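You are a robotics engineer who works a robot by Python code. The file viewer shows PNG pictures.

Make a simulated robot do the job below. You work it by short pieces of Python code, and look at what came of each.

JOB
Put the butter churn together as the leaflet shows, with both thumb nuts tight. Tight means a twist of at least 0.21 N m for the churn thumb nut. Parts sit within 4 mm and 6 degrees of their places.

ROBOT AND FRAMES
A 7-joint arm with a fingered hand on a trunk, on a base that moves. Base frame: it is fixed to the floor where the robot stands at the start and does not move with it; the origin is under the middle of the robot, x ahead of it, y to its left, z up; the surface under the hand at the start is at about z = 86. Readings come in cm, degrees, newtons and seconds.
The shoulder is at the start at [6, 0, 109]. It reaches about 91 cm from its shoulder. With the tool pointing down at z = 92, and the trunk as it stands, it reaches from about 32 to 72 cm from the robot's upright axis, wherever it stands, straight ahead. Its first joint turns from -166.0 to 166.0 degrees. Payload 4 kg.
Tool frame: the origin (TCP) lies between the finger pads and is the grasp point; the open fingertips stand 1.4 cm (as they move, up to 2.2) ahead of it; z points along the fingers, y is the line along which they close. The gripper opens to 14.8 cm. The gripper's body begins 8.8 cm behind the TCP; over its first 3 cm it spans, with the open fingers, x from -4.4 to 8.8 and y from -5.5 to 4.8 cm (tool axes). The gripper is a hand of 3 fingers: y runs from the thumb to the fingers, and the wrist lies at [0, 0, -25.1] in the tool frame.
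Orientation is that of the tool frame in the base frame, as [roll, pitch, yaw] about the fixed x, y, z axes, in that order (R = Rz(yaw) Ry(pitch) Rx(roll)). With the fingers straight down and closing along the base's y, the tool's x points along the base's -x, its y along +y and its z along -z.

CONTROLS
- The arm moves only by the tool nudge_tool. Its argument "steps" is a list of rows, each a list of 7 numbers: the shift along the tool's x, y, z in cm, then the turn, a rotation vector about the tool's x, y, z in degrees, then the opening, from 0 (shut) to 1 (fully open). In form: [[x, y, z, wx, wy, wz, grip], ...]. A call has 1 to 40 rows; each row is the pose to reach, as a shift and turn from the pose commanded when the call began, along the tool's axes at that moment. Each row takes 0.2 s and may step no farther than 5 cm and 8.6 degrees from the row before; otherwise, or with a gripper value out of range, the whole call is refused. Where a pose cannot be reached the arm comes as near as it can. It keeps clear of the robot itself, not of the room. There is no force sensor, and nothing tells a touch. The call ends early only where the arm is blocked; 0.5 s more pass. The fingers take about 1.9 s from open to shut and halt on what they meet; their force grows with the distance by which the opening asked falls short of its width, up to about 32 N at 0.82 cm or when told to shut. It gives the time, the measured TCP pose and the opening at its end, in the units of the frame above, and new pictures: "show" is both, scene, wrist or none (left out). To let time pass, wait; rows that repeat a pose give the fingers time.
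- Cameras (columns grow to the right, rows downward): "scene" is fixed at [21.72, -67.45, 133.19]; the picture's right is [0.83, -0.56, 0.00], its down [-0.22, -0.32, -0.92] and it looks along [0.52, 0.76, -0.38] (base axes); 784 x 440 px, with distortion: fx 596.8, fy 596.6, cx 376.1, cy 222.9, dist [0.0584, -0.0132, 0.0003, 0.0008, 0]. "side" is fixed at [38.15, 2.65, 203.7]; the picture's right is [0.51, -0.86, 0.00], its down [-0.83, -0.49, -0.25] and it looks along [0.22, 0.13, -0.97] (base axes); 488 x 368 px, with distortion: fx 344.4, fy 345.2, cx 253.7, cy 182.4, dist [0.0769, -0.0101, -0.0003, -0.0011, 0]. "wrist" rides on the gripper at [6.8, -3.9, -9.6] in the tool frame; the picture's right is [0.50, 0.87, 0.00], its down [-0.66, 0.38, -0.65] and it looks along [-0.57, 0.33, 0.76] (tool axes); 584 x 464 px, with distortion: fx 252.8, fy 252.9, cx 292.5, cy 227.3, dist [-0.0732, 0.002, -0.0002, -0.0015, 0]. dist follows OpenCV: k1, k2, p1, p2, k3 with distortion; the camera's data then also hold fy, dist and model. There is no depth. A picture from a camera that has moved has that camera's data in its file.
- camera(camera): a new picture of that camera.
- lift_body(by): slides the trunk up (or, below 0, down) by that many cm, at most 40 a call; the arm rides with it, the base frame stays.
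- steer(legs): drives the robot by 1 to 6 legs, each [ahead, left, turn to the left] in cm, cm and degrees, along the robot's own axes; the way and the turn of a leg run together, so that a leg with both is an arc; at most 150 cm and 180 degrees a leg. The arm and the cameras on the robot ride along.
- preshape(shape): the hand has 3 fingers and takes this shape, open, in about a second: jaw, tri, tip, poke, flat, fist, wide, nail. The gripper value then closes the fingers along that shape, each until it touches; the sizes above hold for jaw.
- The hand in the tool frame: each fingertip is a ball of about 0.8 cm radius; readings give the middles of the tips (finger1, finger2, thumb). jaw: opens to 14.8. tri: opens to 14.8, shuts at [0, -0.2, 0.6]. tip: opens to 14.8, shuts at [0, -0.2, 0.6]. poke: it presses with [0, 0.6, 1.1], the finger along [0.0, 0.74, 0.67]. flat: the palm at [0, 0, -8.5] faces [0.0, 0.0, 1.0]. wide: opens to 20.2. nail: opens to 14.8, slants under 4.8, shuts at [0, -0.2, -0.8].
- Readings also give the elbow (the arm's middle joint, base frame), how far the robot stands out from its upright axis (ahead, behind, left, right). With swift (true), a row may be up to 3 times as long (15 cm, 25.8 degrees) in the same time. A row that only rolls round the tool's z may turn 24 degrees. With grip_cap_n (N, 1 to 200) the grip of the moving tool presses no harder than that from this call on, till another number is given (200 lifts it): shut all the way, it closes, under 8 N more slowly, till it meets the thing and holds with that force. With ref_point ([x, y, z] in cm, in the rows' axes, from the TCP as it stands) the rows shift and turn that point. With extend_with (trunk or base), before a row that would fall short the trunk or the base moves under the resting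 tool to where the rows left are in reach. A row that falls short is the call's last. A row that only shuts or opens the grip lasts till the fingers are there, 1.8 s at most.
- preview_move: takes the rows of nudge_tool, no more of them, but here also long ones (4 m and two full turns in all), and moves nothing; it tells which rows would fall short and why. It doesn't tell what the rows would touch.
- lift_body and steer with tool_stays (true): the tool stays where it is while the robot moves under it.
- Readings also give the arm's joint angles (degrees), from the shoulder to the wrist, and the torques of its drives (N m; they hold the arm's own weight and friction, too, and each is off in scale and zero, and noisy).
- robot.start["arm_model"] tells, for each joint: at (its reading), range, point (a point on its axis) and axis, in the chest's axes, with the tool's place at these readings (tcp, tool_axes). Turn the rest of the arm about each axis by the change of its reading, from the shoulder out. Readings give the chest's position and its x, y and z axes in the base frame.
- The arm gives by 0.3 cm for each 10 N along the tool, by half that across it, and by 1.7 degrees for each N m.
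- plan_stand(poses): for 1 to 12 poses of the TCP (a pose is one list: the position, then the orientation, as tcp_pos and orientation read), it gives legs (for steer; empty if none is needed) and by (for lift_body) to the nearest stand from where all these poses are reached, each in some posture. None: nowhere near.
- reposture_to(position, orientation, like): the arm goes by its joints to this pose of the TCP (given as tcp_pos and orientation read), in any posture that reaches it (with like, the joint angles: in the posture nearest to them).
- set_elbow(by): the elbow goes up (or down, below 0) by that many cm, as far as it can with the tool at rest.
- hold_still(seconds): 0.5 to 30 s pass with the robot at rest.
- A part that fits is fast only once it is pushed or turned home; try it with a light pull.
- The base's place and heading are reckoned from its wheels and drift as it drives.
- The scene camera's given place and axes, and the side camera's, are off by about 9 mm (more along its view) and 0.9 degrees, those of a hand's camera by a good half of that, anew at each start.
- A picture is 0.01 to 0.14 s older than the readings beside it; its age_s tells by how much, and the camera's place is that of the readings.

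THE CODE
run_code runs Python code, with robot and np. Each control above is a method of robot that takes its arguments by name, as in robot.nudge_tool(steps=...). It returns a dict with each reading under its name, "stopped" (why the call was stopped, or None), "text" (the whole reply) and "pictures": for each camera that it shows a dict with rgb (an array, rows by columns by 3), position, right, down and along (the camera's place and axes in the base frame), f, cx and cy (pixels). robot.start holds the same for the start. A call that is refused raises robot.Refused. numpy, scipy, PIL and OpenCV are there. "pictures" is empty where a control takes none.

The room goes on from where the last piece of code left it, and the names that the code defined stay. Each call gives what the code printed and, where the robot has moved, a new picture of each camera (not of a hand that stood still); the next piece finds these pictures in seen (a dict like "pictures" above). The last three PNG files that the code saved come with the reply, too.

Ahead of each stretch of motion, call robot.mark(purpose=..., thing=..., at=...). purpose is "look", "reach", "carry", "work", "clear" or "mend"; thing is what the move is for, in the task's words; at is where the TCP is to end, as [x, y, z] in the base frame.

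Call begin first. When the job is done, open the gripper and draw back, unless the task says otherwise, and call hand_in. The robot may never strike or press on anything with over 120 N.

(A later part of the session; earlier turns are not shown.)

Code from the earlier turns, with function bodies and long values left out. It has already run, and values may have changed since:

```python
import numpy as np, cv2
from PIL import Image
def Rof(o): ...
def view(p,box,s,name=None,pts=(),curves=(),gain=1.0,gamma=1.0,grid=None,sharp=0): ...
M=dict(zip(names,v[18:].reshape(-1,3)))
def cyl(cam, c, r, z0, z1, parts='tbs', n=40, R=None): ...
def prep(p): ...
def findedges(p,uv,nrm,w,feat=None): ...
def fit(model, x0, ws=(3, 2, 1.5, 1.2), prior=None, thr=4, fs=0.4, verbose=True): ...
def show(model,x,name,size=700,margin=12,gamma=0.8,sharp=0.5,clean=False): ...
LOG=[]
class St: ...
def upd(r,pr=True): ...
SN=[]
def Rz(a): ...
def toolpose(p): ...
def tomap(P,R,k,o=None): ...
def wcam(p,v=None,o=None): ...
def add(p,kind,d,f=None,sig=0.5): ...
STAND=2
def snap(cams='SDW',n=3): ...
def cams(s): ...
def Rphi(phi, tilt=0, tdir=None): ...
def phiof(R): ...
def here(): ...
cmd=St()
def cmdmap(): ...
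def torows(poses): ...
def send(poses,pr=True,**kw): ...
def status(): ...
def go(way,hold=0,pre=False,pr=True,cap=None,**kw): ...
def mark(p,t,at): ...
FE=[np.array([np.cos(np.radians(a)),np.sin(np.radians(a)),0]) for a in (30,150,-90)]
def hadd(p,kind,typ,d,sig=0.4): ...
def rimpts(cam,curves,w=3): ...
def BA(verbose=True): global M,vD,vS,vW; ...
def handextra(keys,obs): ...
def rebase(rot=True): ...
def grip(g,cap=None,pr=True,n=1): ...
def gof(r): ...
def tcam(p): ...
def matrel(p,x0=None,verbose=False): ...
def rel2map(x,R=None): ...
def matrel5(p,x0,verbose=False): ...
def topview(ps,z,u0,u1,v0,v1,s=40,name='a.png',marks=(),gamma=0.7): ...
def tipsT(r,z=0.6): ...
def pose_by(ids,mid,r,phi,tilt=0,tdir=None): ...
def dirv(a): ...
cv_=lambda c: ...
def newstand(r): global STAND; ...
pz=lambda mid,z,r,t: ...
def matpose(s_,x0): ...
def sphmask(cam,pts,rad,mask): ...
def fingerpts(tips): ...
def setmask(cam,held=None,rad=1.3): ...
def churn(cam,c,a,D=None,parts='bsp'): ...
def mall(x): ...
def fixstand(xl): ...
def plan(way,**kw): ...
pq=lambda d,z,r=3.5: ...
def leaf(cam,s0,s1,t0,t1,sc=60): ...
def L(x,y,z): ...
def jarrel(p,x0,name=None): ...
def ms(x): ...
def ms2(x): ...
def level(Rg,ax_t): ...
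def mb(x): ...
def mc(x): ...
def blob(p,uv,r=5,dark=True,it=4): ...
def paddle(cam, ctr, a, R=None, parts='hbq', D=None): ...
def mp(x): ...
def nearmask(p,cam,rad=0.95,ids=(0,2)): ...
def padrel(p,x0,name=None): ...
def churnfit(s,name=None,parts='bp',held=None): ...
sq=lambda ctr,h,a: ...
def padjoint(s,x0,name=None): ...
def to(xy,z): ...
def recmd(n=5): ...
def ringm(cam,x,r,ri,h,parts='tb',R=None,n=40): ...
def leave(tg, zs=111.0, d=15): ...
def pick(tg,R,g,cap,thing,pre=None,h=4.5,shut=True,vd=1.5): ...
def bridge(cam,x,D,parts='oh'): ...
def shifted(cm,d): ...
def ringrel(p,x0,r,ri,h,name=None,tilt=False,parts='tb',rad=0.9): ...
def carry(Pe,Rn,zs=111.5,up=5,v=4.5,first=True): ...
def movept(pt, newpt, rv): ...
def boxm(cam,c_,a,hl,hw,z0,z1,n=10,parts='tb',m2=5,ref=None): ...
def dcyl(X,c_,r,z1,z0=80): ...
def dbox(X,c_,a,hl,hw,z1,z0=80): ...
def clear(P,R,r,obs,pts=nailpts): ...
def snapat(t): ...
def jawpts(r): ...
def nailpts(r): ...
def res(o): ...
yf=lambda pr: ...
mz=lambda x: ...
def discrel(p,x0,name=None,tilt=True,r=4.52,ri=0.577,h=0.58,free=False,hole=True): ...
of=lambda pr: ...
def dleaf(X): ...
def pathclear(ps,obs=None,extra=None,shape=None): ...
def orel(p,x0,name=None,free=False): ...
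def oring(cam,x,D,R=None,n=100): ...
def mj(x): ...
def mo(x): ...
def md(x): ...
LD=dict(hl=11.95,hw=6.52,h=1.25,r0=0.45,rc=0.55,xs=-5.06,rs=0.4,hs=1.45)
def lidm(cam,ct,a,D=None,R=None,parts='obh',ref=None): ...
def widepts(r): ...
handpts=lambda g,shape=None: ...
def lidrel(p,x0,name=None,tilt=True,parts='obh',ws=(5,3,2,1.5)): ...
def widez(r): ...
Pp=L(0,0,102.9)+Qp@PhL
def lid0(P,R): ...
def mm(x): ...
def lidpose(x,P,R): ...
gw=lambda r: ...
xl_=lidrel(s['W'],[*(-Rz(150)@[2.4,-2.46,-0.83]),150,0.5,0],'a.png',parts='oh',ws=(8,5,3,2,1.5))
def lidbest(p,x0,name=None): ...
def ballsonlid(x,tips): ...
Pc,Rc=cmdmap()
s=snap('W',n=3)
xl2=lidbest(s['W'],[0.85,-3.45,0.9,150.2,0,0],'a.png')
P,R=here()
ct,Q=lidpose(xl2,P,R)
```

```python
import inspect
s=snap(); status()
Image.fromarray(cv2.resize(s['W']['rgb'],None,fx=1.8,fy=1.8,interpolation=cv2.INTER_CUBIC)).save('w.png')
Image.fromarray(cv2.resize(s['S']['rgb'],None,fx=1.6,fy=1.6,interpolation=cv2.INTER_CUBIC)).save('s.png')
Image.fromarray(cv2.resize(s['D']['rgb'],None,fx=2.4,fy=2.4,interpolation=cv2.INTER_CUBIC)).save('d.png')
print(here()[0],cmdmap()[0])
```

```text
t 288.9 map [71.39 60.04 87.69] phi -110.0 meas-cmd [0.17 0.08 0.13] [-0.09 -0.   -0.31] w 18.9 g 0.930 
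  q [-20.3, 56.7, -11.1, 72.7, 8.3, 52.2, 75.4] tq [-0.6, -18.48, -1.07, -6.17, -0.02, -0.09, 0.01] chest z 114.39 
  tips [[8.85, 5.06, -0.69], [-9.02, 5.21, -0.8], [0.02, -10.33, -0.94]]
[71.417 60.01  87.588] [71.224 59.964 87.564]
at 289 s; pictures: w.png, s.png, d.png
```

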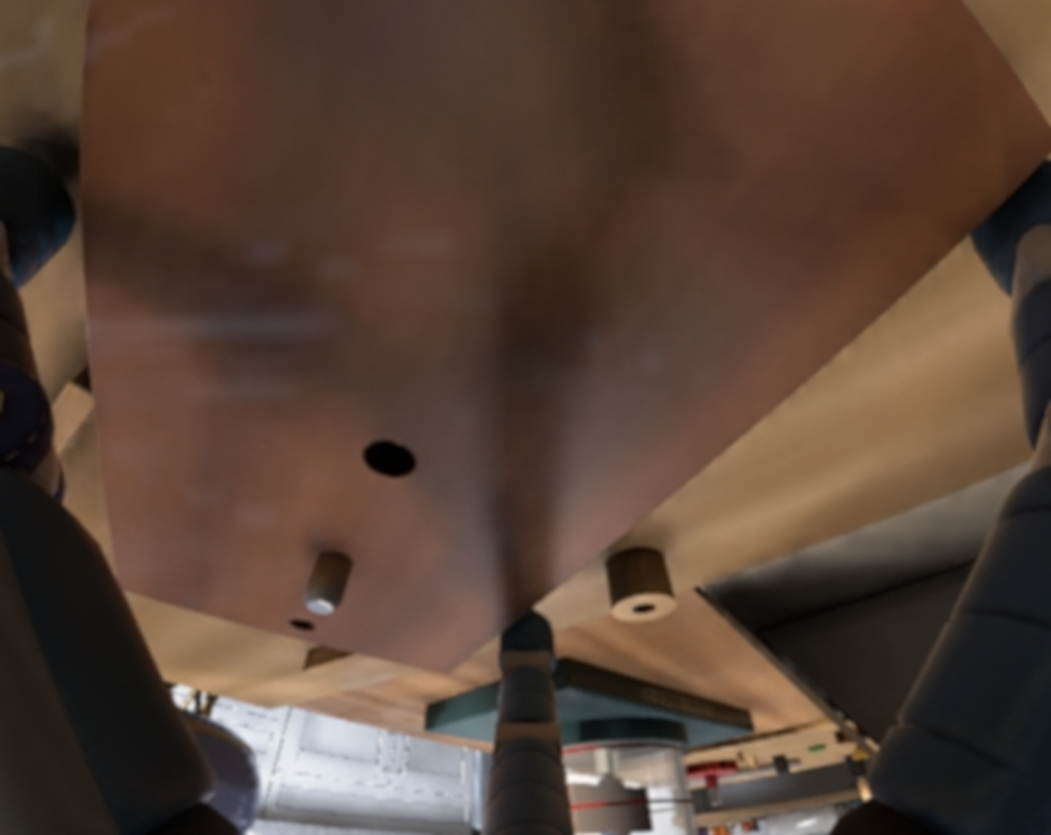

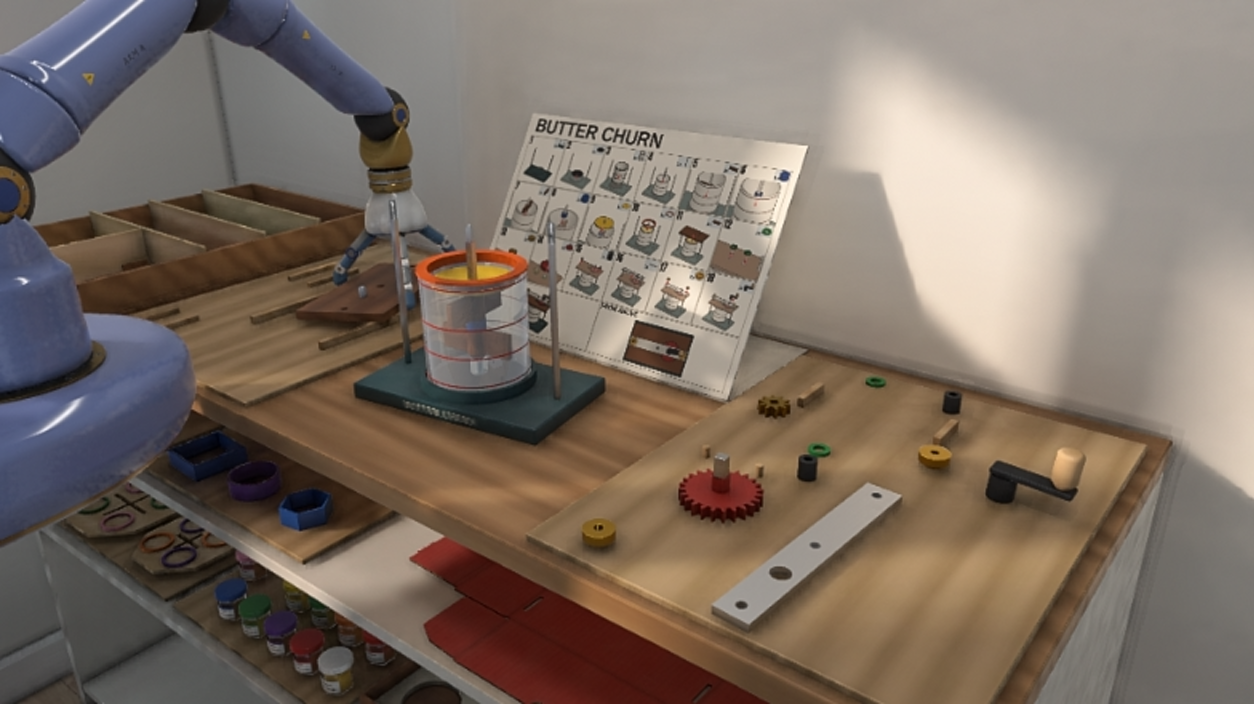

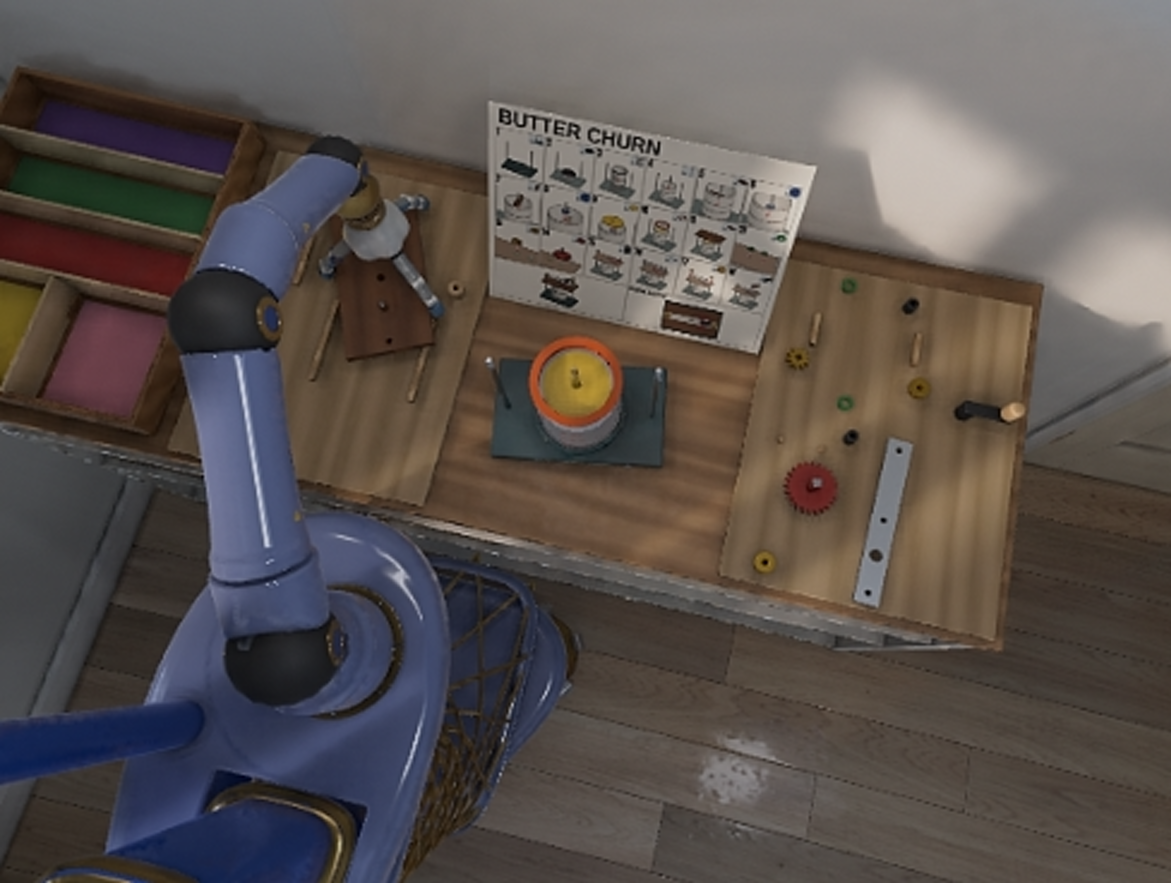

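```python
for l in LOG[-22:]:
    P,R=tomap(np.array(l['tcp_pos']),Rof(l['orientation']),STAND)
    T=np.array(l['fingertips']); print(l['clock'],l.get('shape'),np.round(P,2),'phi %.0f'%phiof(R),'w',l['width'],'r',np.round([t[:2]@e[:2] for t,e in zip(T,FE)],2),'side',np.round([np.cross(e,t)[2] for t,e in zip(T,FE)],2),'z',T[:,2],'tq2',l['joint torques'][1],l['joint torques'][3])
print(LOG[-1]['text'])
print(xl2)
```

```text
247.1 jaw [ 65.17  24.04 103.27] phi 27 w 10.77 r [6.28 6.19 6.29] side [-0.    0.05  0.03] z [0.6  0.57 0.6 ] tq2 -12.49 -6.07
248.6 jaw [ 65.09  24.13 111.24] phi 27 w 12.81 r [7.18 7.19 7.2 ] side [ 0.02 -0.02 -0.  ] z [0.6  0.72 0.66] tq2 -11.17 -6.87
252.0 jaw [44.91 53.56 91.76] phi 17 w 13.24 r [7.36 7.37 7.44] side [-0.05  0.    0.01] z [0.7  0.59 0.56] tq2 -10.12 -3.58
253.4 jaw [44.57 53.46 88.15] phi 17 w 13.24 r [7.36 7.37 7.44] side [-0.05  0.    0.01] z [0.7  0.59 0.56] tq2 -10.69 -3.26
254.9 jaw [44.56 53.47 88.19] phi 17 w 11.84 r [6.46 6.67 6.6 ] side [-0.06 -0.02 -0.02] z [0.5  0.6  0.58] tq2 -10.1 -3.08
257.0 jaw [44.8  53.32 91.85] phi 17 w 11.7 r [6.46 6.67 6.62] side [-0.06 -0.02  0.02] z [0.5  0.6  0.71] tq2 -9.55 -4.06
260.9 jaw [ 65.29  24.26 104.07] phi 27 w 11.65 r [6.46 6.67 6.64] side [-0.06 -0.02  0.09] z [0.5  0.6  0.64] tq2 -12.67 -6.05
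262.1 jaw [ 65.23  24.16 102.21] phi 27 w 11.65 r [6.46 6.67 6.64] side [-0.06 -0.02  0.09] z [0.5  0.6  0.64] tq2 -13.03 -5.86
262.6 jaw [ 65.31  24.23 101.99] phi 27 w 11.65 r [6.46 6.67 6.64] side [-0.06 -0.02  0.09] z [0.5  0.6  0.64] tq2 -12.08 -5.82
264.2 jaw [ 65.31  24.24 101.97] phi 27 w 13.53 r [7.62 7.55 7.54] side [ 0.01 -0.08  0.06] z [0.66 0.57 0.61] tq2 -12.59 -6.0
265.6 jaw [ 65.22  24.24 111.15] phi 27 w 14.63 r [8.09 8.21 8.16] side [0.07 0.02 0.02] z [0.65 0.6  0.61] tq2 -11.12 -6.83
266.5 wide [ 65.23  24.24 111.11] phi 27 w 20.01 r [10.91 10.9  10.8 ] side [0.03 0.02 0.08] z [-1.15 -1.11 -1.29] tq2 -11.64 -6.6
271.8 wide [73.41 61.75 91.27] phi -87 w 17.98 r [9.56 9.52 9.68] side [ 0.01  0.01 -0.03] z [-0.29 -0.22 -0.46] tq2 -19.51 -6.14
273.1 wide [73.44 61.43 87.85] phi -87 w 17.53 r [9.74 9.76 9.72] side [-0.    0.01 -0.02] z [-0.28 -0.47 -0.36] tq2 -19.48 -5.95
274.4 wide [73.56 61.41 88.01] phi -87 w 15.21 r [7.95 8.33 8.56] side [ 0.01 -0.04  0.06] z [0.56 0.43 0.31] tq2 -17.01 -3.9
276.1 wide [73.61 61.17 90.43] phi -87 w 12.97 r [4.95 5.16 6.15] side [ 0.2   0.12 -0.07] z [1.19 1.13 0.86] tq2 -18.12 -5.99
281.2 wide [73.48 61.35 95.34] phi -87 w 12.04 r [7.21 7.19 7.31] side [-0.04 -0.06 -0.06] z [0.65 0.53 0.52] tq2 -18.34 -6.77
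283.3 wide [71.66 60.27 90.92] phi -110 w 20.18 r [10.99 11.03 10.93] side [-0.01  0.01 -0.08] z [-1.16 -1.14 -1.31] tq2 -18.0 -6.13
284.6 wide [71.4  59.94 87.87] phi -110 w 20.18 r [10.99 11.03 10.93] side [-0.01  0.01 -0.08] z [-1.16 -1.14 -1.31] tq2 -19.03 -5.93
285.9 wide [71.48 59.88 87.89] phi -110 w 15.53 r [7.91 8.15 9.82] side [ 0.66 -0.61  0.02] z [ 0.54  0.18 -0.36] tq2 -16.41 -4.28
287.4 wide [71.41 59.92 88.45] phi -110 w 16.74 r [8.5  8.88 9.66] side [ 0.23 -0.31  0.01] z [ 0.34  0.11 -0.28] tq2 -20.02 -6.61
288.9 wide [71.39 60.04 87.69] phi -110 w 18.9 r [10.19 10.42 10.33] side [-0.04 -0.    0.02] z [-0.69 -0.8  -0.94] tq2 -18.48 -6.17
clock: 288.9
tcp_pos: [72.51, 60.46, 87.69]
orientation: [177.5, 1.4, 40.1]
width: 18.9
shape: wide
fingertips: [[8.85, 5.06, -0.69], [-9.02, 5.21, -0.8], [0.02, -10.33, -0.94]]
joint angles: [-20.3, 56.7, -11.1, 72.7, 8.3, 52.2, 75.4]
joint torques: [-0.6, -18.48, -1.07, -6.17, -0.02, -0.09, 0.01]
elbow: [46.95, 50.02, 130.01]
joints allow a turn about the tool's z of: [120.0, -280.0]
trunk travel left (down, up): [-57.9, 1.1]
robot x, y, heading: [16.75, 31.06, 16.6]
stands out: [72.9, 31.3, 33.5, 30.0]
chest position: [16.88, 30.75, 114.39]
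chest axes: [[0.9586, 0.2848, -0.0001], [-0.2848, 0.9586, -0.0001], [0.0001, 0.0001, 1.0]]
[  0.717  -3.294   1.06  150.65    0.596  -0.549]
at 289 s; pictures: none, as the robot has not moved
```

```python
s=snap(n=6); C=cams(s); P,R=here()
T=P+s['W']['tips']@R.T; print(T)
uv=C['S'].proj(T); print(uv)
a=view(s['S'],(170,110,310,225),7,gamma=0.7,sharp=0.8,pts=uv,grid=20)
uvd=C['D'].proj(T)
b=view(s['D'],(105,55,215,170),7,gamma=0.7,sharp=0.8,pts=uvd,grid=20)
Image.fromarray(np.hstack([a,b])).save('a.png')
x=lidbest(s['W'],xl2,'b.png'); print(ballsonlid(x,s['W']['tips'])); ct,Q=lidpose(x,P,R); print(ct,np.round(Q,3))
```

```text
[[81.437 61.872 88.319]
 [67.859 50.262 88.795]
 [64.771 67.959 88.078]]
[[287.655 168.023]
 [254.678 190.523]
 [212.766 175.222]]
fit [  0.715  -3.293   1.061 150.655   0.604  -0.556] sd [0.007 0.01  0.004 0.058 0.081 0.053] med 0.21 n 116 / 196
[[11.03 -7.68 -0.44]
 [-6.84 -7.62 -0.39]
 [ 2.38  7.81 -0.  ]]
[68.065 60.507 88.585] [[ 0.758 -0.652 -0.019]
 [ 0.652  0.756  0.059]
 [-0.024 -0.057  0.998]]
at 289 s; pictures: a.png, b.png
```

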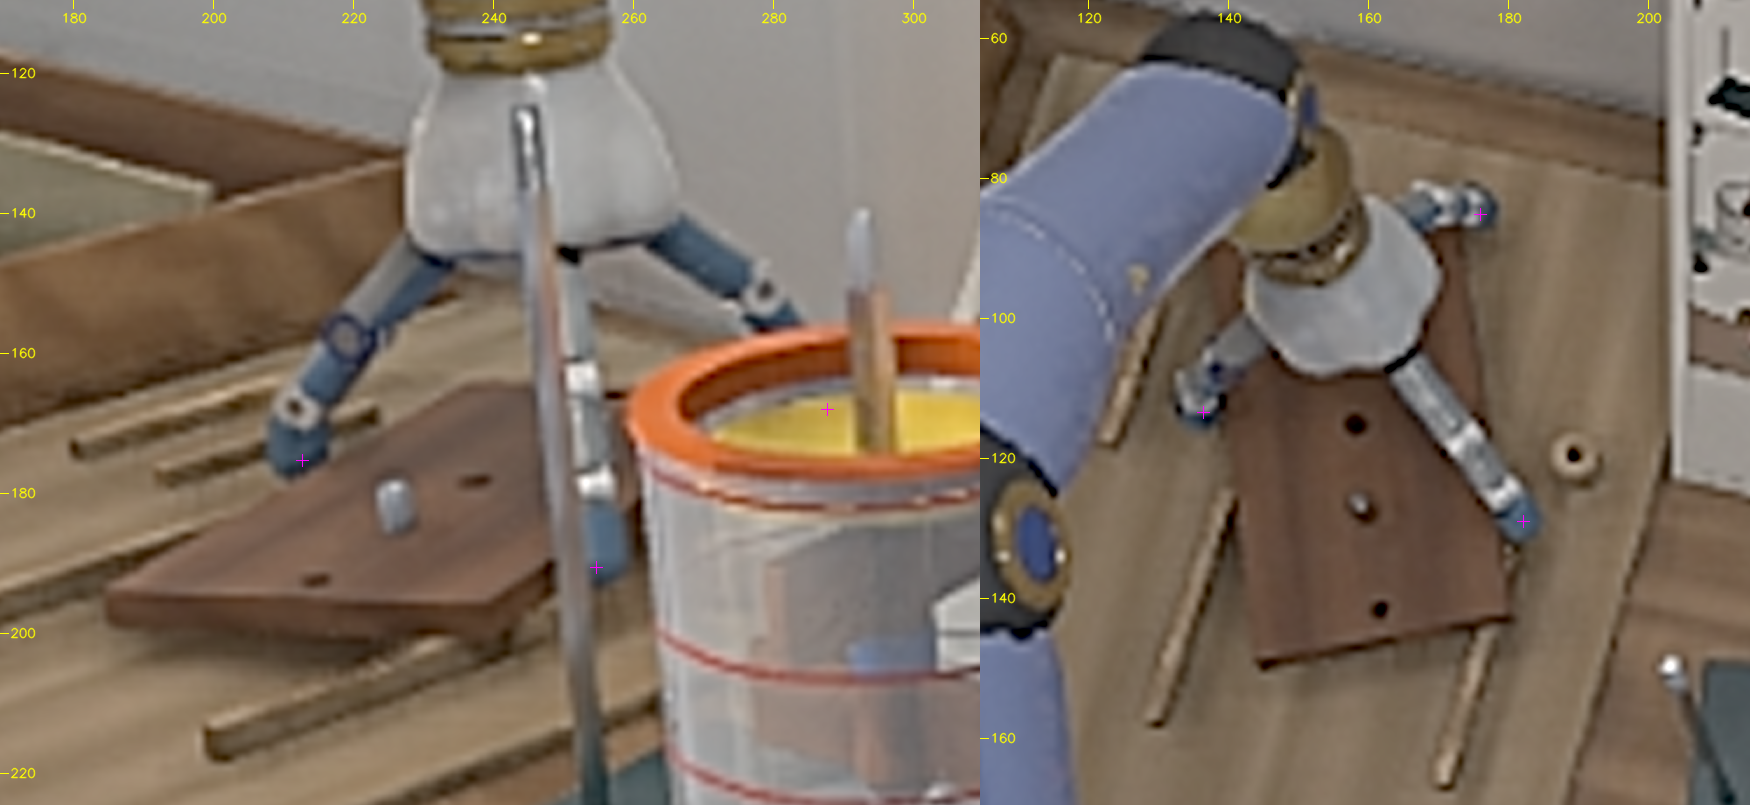

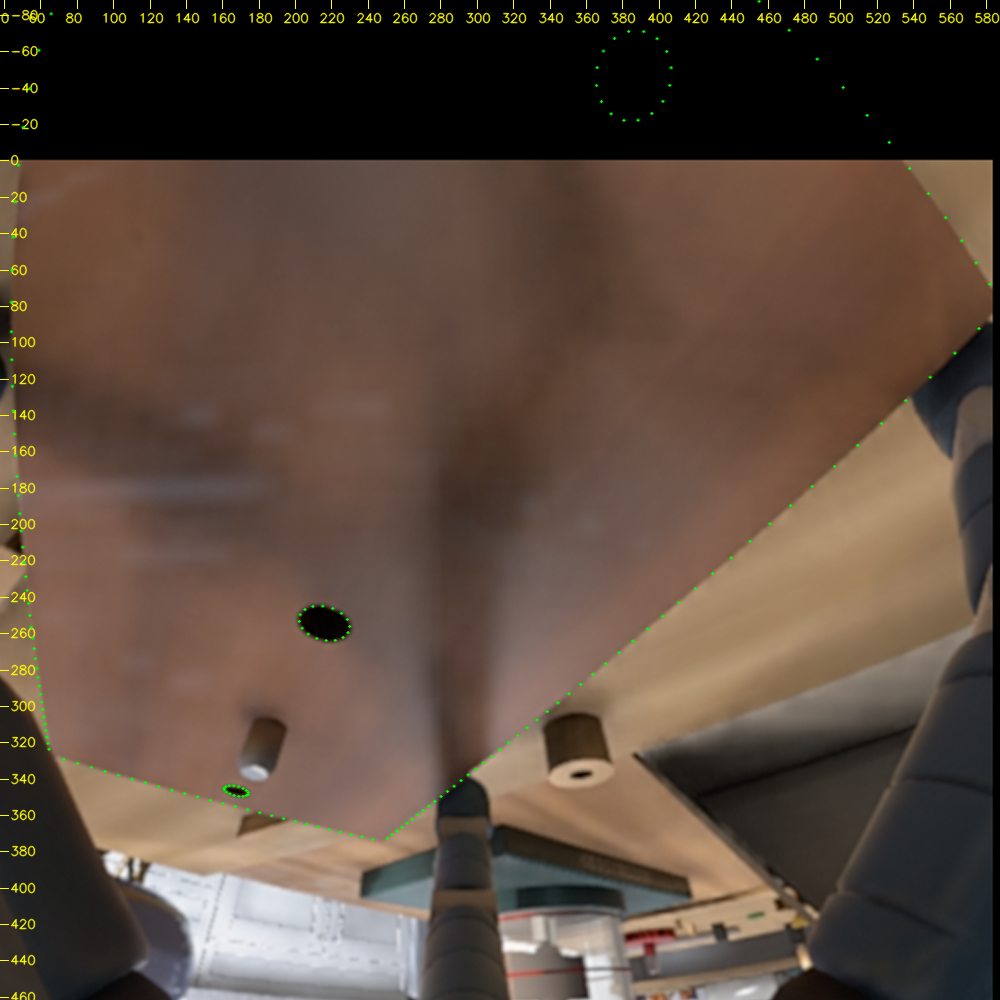

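```python
Pc,Rc=cmdmap(); ey=Q[:,1].copy(); ey[2]=0; ey/=np.linalg.norm(ey)
tg=Pc-0.8*ey
mark('mend','wooden lid',tg)
send([(Pc,Rc,0.885),(Pc,Rc,0.85),(Pc,Rc,0.84),(Pc-0.15*ey,Rc,0.84),(Pc-0.4*ey,Rc,0.84),(Pc-0.65*ey,Rc,0.84),(tg,Rc,0.84)],grip_cap_n=25)
def lidnow(x0,name='b.png',n=3):
    s=snap('W',n); P,R=here(); x=lidbest(s['W'],x0,name); T=s['W']['tips']
    print('r',np.round([t[:2]@e[:2] for t,e in zip(T,FE)],2),'side',np.round([np.cross(e,t)[2] for t,e in zip(T,FE)],2))
    print(ballsonlid(x,T)); ct,Q=lidpose(x,P,R); print('ballz',np.round((P+T@R.T)[:,2],2),'lid',np.round(ct,2),'yaw %.2f'%np.degrees(np.arctan2(Q[1,0],Q[0,0])),'slopes',np.round(np.degrees(Q[2,:2]),2)); return x,ct,Q
xl3,ct,Q=lidnow(xl2)
```

```text
t 291.8 map [71.94 59.45 87.61] phi -110.1 meas-cmd [0.19 0.09 0.05] [ 0.05 -0.01 -0.41] w 16.83 g 0.840 
  q [-19.4, 57.0, -11.0, 72.0, 8.3, 52.7, 74.7] tq [0.75, -17.88, -2.06, -6.12, -0.39, -0.16, -0.07] chest z 114.4 
  tips [[7.39, 4.67, -0.06], [-7.49, 4.74, 0.01], [-0.08, -9.9, -0.59]]
fit [  0.659  -3.473   1.065 150.245   0.774  -0.622] sd [0.007 0.009 0.005 0.054 0.086 0.06 ] med 0.21 n 106 / 196
r [8.73 8.86 9.9 ] side [ 0.35 -0.36 -0.08]
[[ 9.67 -7.37 -1.11]
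 [-5.21 -7.38 -1.22]
 [ 2.26  7.22 -0.35]]
ballz [87.65 87.95 87.77] lid [68.36 60.09 88.59] yaw 40.28 slopes [-1.6  -3.33]
at 292 s; pictures: scene, wrist, side, b.png
```

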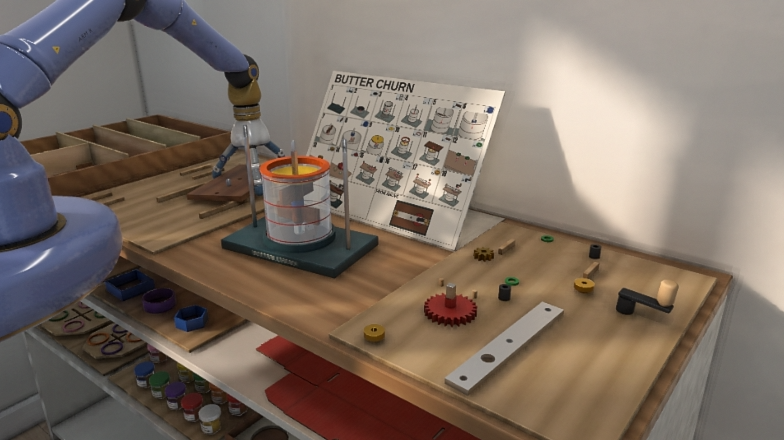

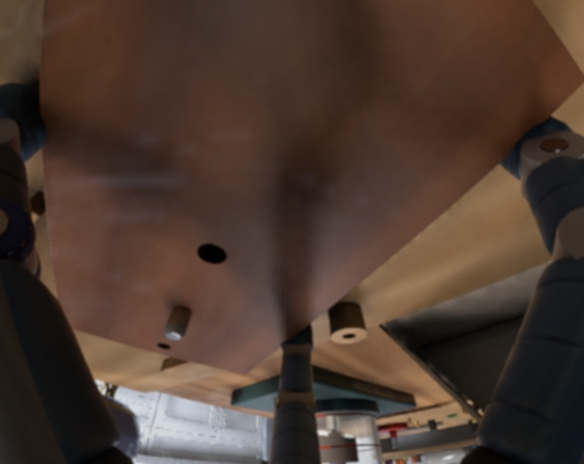

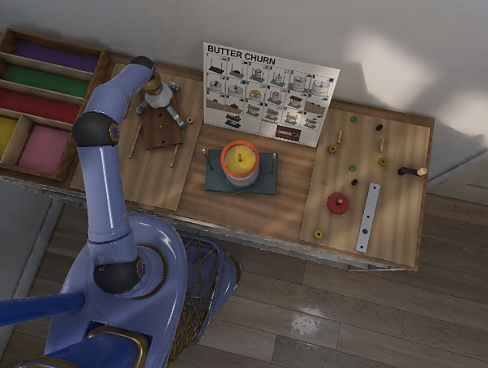

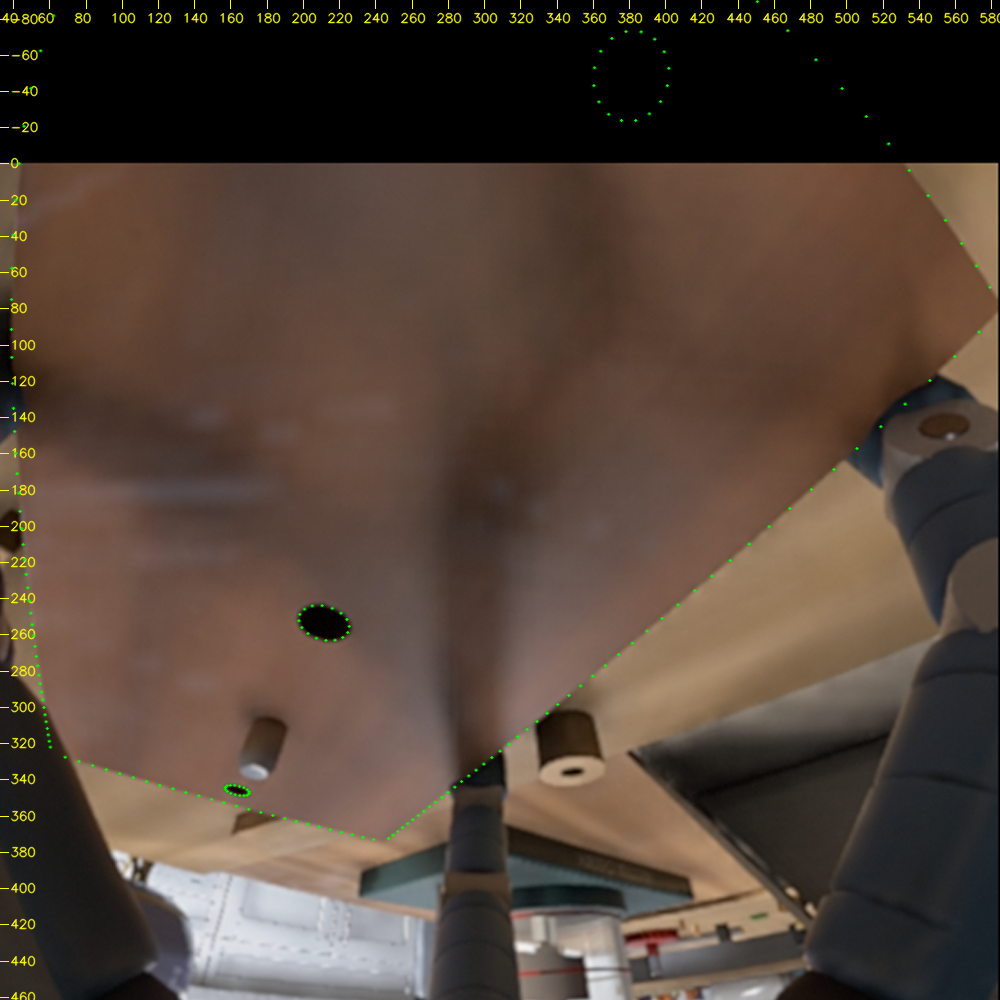

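```python
Pc,Rc=cmdmap(); ex=Q[:,0].copy(); ex[2]=0; ex/=np.linalg.norm(ex)
piv=here()[0]+ey*3.0
w=movept(piv,piv,-ex*1.0)
send([(w['P'],w['R'],0.84),(w['P'],w['R'],0.0)],grip_cap_n=25)
xl4,ct,Q=lidnow(xl3)
```

```text
t 292.7 map [71.92 59.45 87.78] phi -109.7 meas-cmd [0.17 0.09 0.16] [ 0.17 -0.31  0.02] w 16.53 g 0.000 
  q [-20.2, 56.6, -11.6, 72.7, 7.7, 51.8, 75.0] tq [-1.63, -17.71, -0.24, -4.79, 0.27, 0.11, 0.0] chest z 114.4 
  tips [[6.88, 4.25, 0.38], [-7.72, 4.57, 0.08], [-0.02, -10.26, -0.75]]
fit [  0.593  -3.65    0.982 150.479  -0.589  -0.409] sd [0.008 0.01  0.004 0.05  0.085 0.056] med 0.2 n 107 / 196
r [ 8.08  8.97 10.26] side [ 0.24 -0.1  -0.02]
[[ 9.17 -7.2  -1.22]
 [-5.43 -7.39 -1.08]
 [ 2.38  7.37 -0.25]]
ballz [87.5  88.06 87.87] lid [68.19 60.14 88.59] yaw 40.85 slopes [-1.64 -3.11]
at 293 s; pictures: scene, wrist, side, b.png
```

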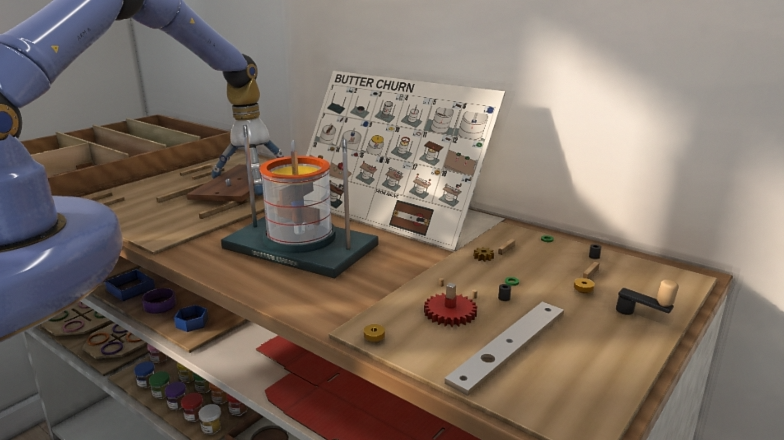

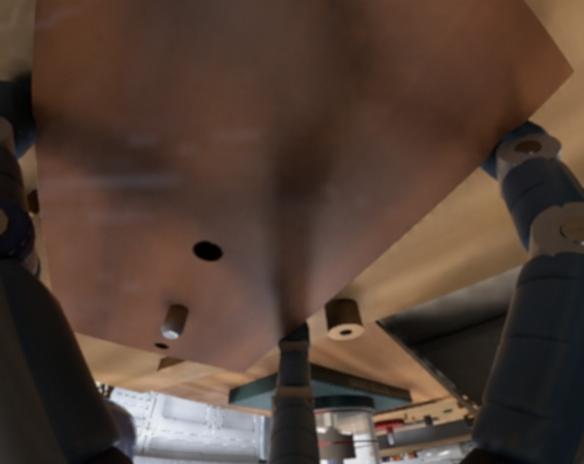

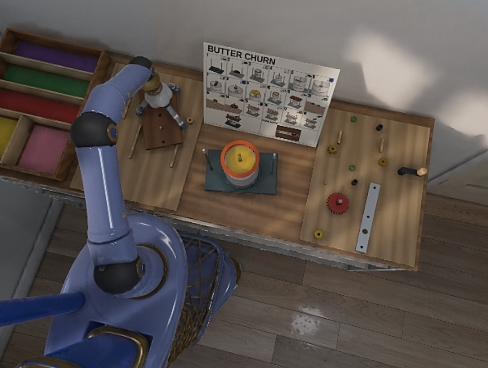

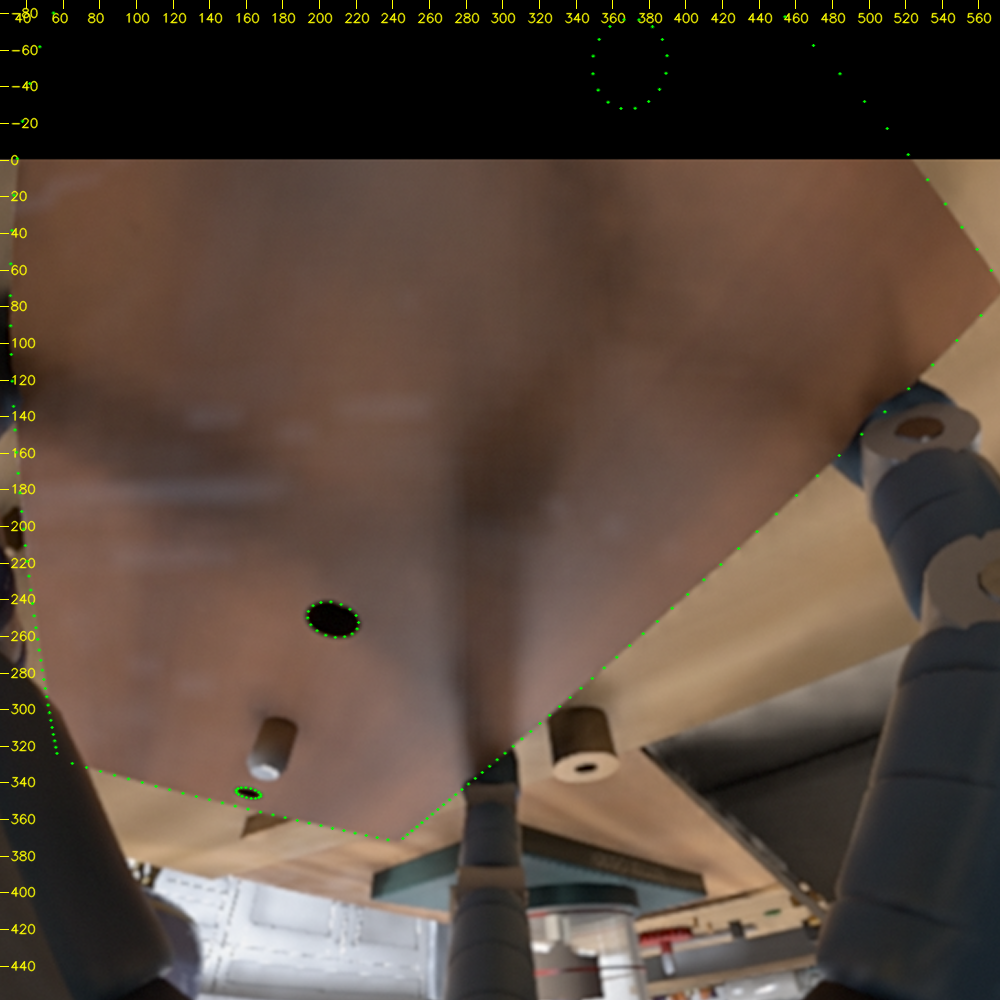

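```python
r=robot.hold_still(seconds=0.6); upd(r,False); status()
xl5,ct,Q=lidnow(xl4)
```

```text
t 293.3 map [71.91 59.45 87.77] phi -109.6 meas-cmd [0.16 0.09 0.15] [ 0.17 -0.31  0.12] w 16.33 g 0.000 
  q [-20.2, 56.6, -11.6, 72.7, 7.6, 51.8, 75.0] tq [-1.3, -17.26, -0.16, -4.69, 0.37, -0.03, 0.0] chest z 114.4 
  tips [[6.88, 4.25, 0.38], [-7.49, 4.52, 0.33], [-0.02, -10.26, -0.75]]
fit [  0.552  -3.703   0.991 150.457  -0.659  -0.39 ] sd [0.008 0.01  0.005 0.053 0.086 0.058] med 0.21 n 105 / 196
r [ 8.08  8.75 10.26] side [ 0.24 -0.17 -0.02]
[[ 9.17 -7.26 -1.22]
 [-5.2  -7.42 -1.33]
 [ 2.37  7.31 -0.26]]
ballz [87.5  87.8  87.85] lid [68.28 60.27 88.58] yaw 40.83 slopes [-1.63 -3.14]
at 293 s; pictures: scene, wrist, side, b.png
```

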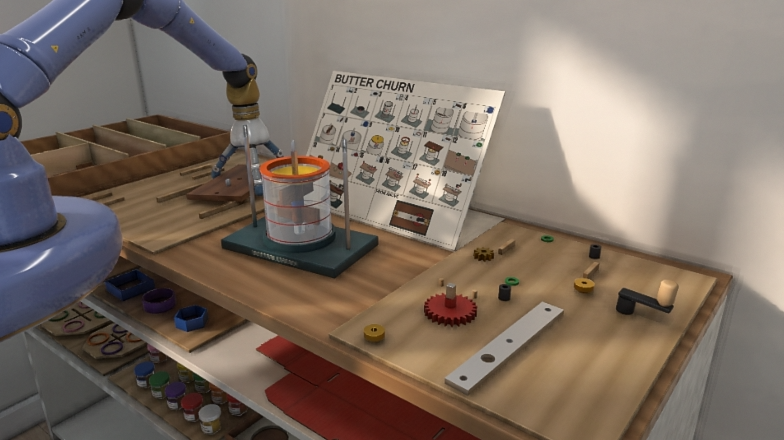

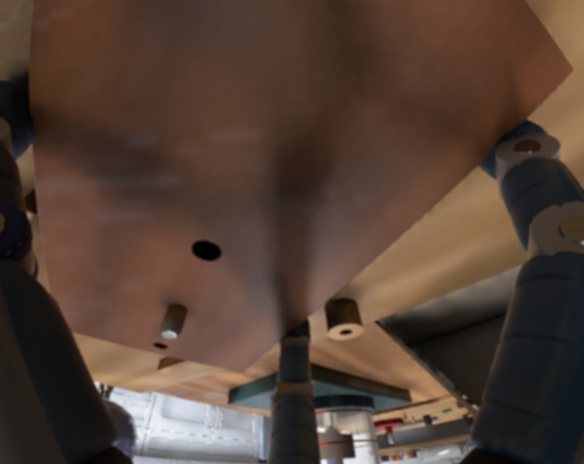

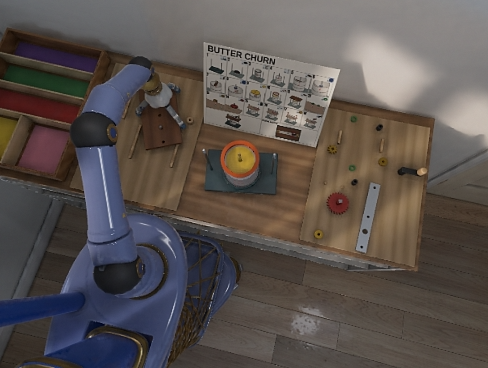

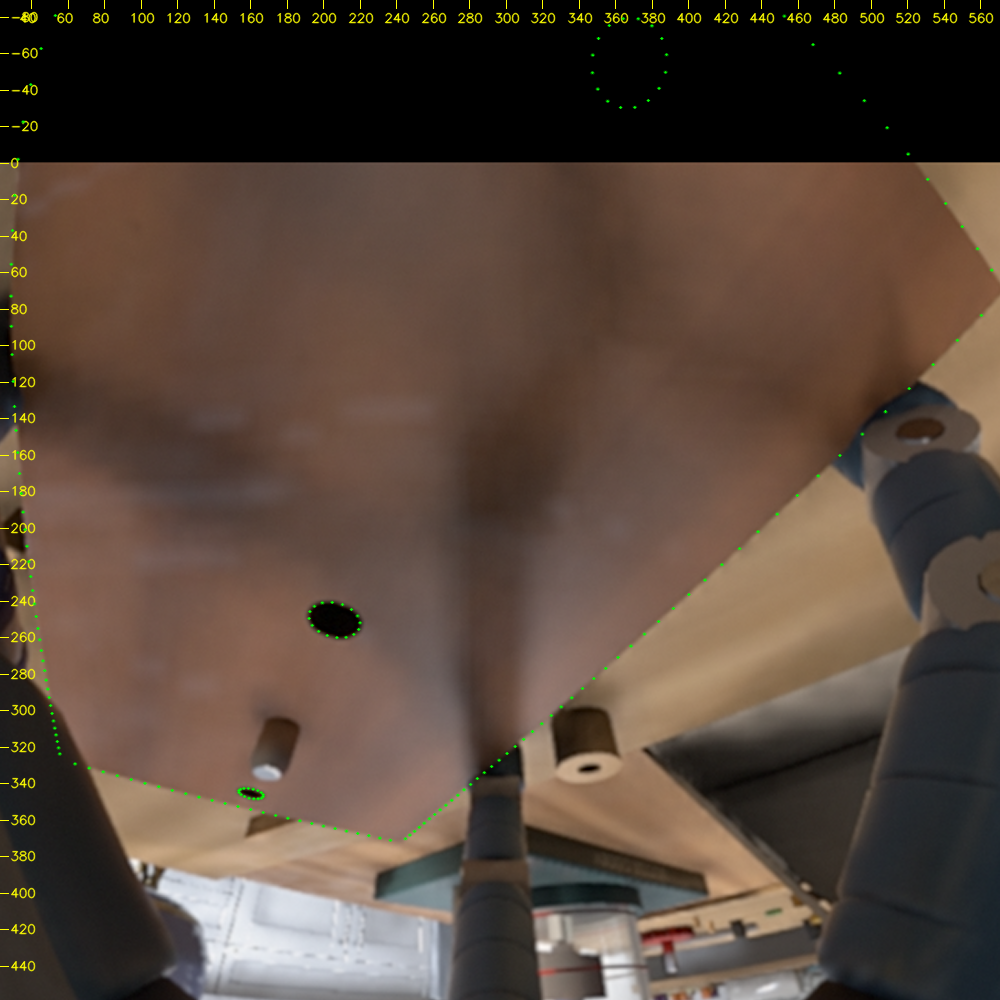

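```python
Pc,Rc=cmdmap()
mark('carry','wooden lid',Pc+[0,0,0.8])
send([(Pc+[0,0,z],Rc,0.0) for z in (0.12,0.3,0.55,0.8)],grip_cap_n=25)
xl6,ct,Q=lidnow(xl5)
```

```text
t 294.6 map [71.93 59.37 88.51] phi -109.6 meas-cmd [0.18 0.01 0.09] [ 0.26 -0.1   0.11] w 15.75 g 0.000 
  q [-20.1, 55.8, -11.5, 72.8, 7.7, 52.6, 74.8] tq [-0.63, -18.45, -0.14, -5.63, 0.32, 0.02, -0.01] chest z 114.4 
  tips [[6.67, 3.99, 0.51], [-6.58, 3.99, 0.6], [-0.01, -10.28, -0.64]]
fit [  0.367  -4.02    0.306 150.057   2.908  -0.648] sd [0.008 0.011 0.005 0.05  0.09  0.06 ] med 0.24 n 113 / 196
r [ 7.77  7.69 10.28] side [ 0.12 -0.17 -0.01]
[[ 8.97 -7.24 -1.32]
 [-4.28 -7.23 -1.2 ]
 [ 2.33  6.96  0.64]]
ballz [88.01 88.13 88.44] lid [68.08 60.43 88.54] yaw 40.61 slopes [-0.03 -6.13]
at 295 s; pictures: scene, wrist, side, b.png
```

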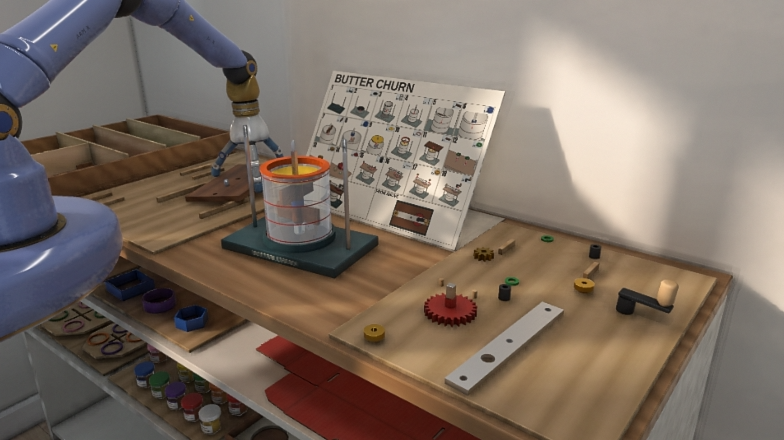

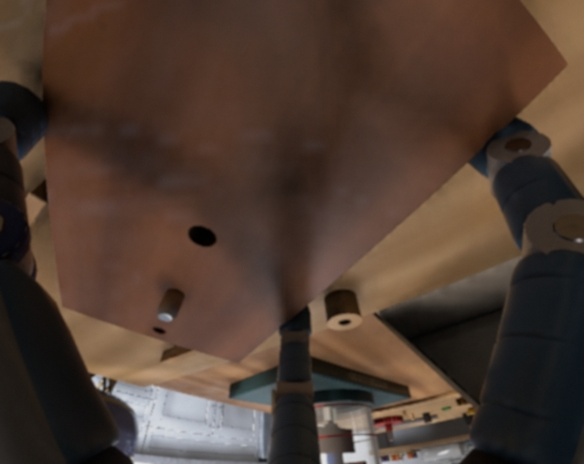

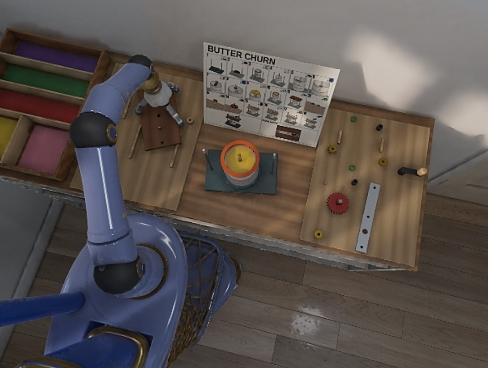

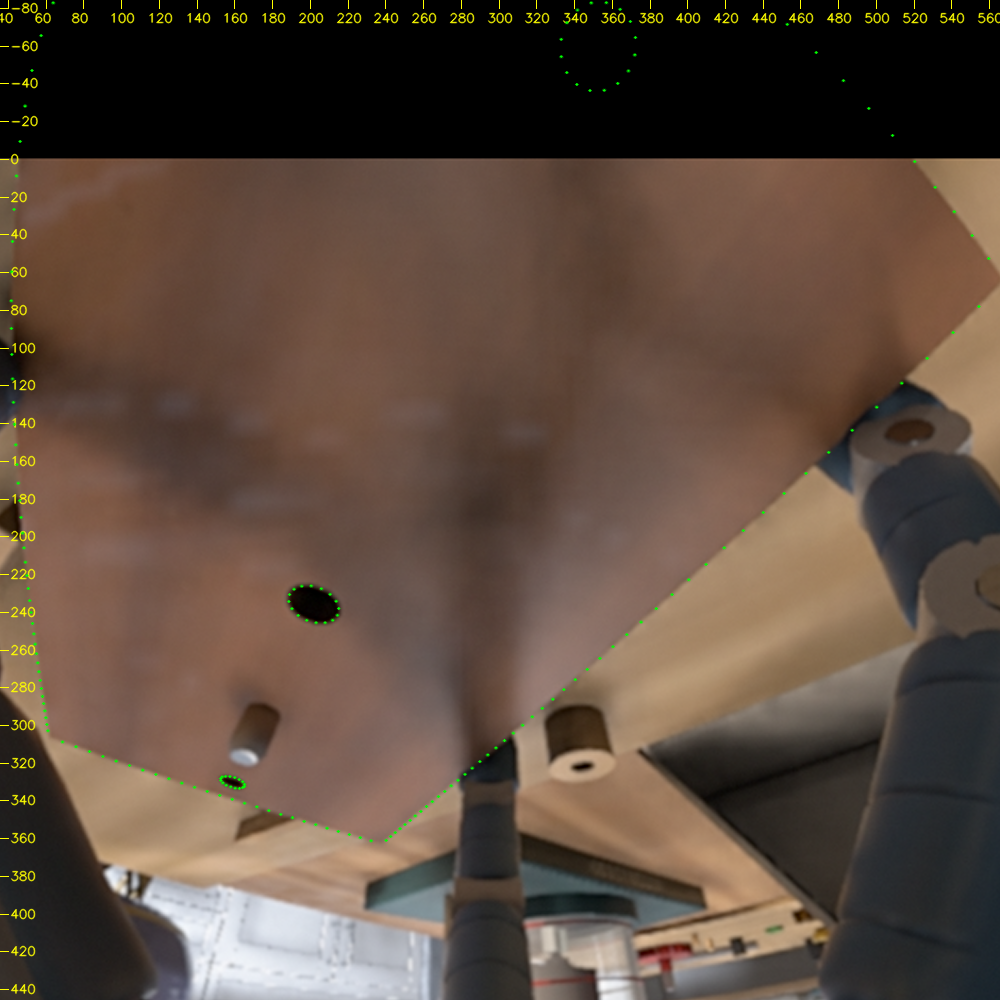

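```python
print(M.get('lid'),LD)
ims=[]
for s_ in SN:
    p=s_.get('W')
    if p is not None and 271<p['clock']<284:
        print(p['clock'],p['tips'].tolist()); ims.append((p['clock'],p))
seen_t=set(); tl=[]
for t,p in ims:
    if t in seen_t: continue
    seen_t.add(t); im=p['rgb'].copy(); cv2.putText(im,str(t),(10,30),0,1,(255,255,0),2); tl.append(im)
while len(tl)%3: tl.append(np.zeros_like(tl[0]))
Image.fromarray(np.vstack([np.hstack(tl[i:i+3]) for i in range(0,len(tl),3)])).save('a.png')
for l in LOG[-16:]:
    print(l['clock'],l.get('cmdP'),l['joint torques'])
```

```text
[69.722 59.344 87.961 17.194] {'hl': 11.89, 'hw': 6.52, 'h': 1.2, 'r0': 0.44, 'rc': 0.578, 'xs': -5.06, 'rs': 0.4, 'hs': 1.45}
271.8 [[8.27, 4.79, -0.29], [-8.25, 4.75, -0.22], [-0.03, -9.68, -0.46]]
274.4 [[6.88, 3.98, 0.56], [-7.19, 4.2, 0.43], [0.06, -8.56, 0.31]]
276.1 [[4.19, 2.65, 1.19], [-4.53, 2.48, 1.13], [-0.07, -6.15, 0.86]]
281.2 [[6.26, 3.57, 0.65], [-6.2, 3.65, 0.53], [-0.06, -7.31, 0.52]]
281.2 [[6.26, 3.57, 0.65], [-6.2, 3.65, 0.53], [-0.06, -7.31, 0.52]]
283.3 [[9.52, 5.49, -1.16], [-9.56, 5.51, -1.14], [-0.08, -10.93, -1.31]]
265.6 [ 66.263  24.51  111.101] [-0.46, -11.12, 0.58, -6.83, -0.04, 0.04, -0.02]
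266.5 None [-0.19, -11.64, 0.6, -6.6, -0.02, -0.04, -0.02]
271.8 [74.428 62.07  91.237] [-0.31, -19.51, -0.26, -6.14, 0.08, -0.11, -0.06]
273.1 [74.401 61.704 87.837] [-0.34, -19.48, -0.36, -5.95, 0.04, -0.13, -0.02]
274.4 [74.401 61.704 87.837] [-0.49, -17.01, -0.68, -3.9, -0.41, 0.9, -0.35]
276.1 [74.401 61.704 90.337] [-2.56, -18.12, 1.45, -5.99, 1.0, 0.22, 0.08]
281.2 [74.401 61.704 95.337] [-0.28, -18.34, -0.41, -6.77, 0.03, 0.02, -0.03]
283.3 [72.573 60.522 90.865] [0.19, -18.0, -0.83, -6.13, -0.06, 0.01, -0.05]
284.6 [72.343 60.383 87.764] [-0.69, -19.03, -1.09, -5.93, 0.0, -0.07, -0.06]
285.9 [72.343 60.383 87.764] [-0.47, -16.41, -0.01, -4.28, 0.23, 0.06, -0.06]
287.4 [72.343 60.383 88.514] [-0.81, -20.02, -0.85, -6.61, 0.16, 0.04, 0.0]
288.9 [72.343 60.383 87.564] [-0.6, -18.48, -1.07, -6.17, -0.02, -0.09, 0.01]
291.8 [72.867 59.778 87.564] [0.75, -17.88, -2.06, -6.12, -0.39, -0.16, -0.07]
292.7 [72.867 59.778 87.616] [-1.63, -17.71, -0.24, -4.79, 0.27, 0.11, 0.0]
293.3 None [-1.3, -17.26, -0.16, -4.69, 0.37, -0.03, 0.0]
294.6 [72.867 59.778 88.416] [-0.63, -18.45, -0.14, -5.63, 0.32, 0.02, -0.01]
at 295 s; pictures: a.png
```

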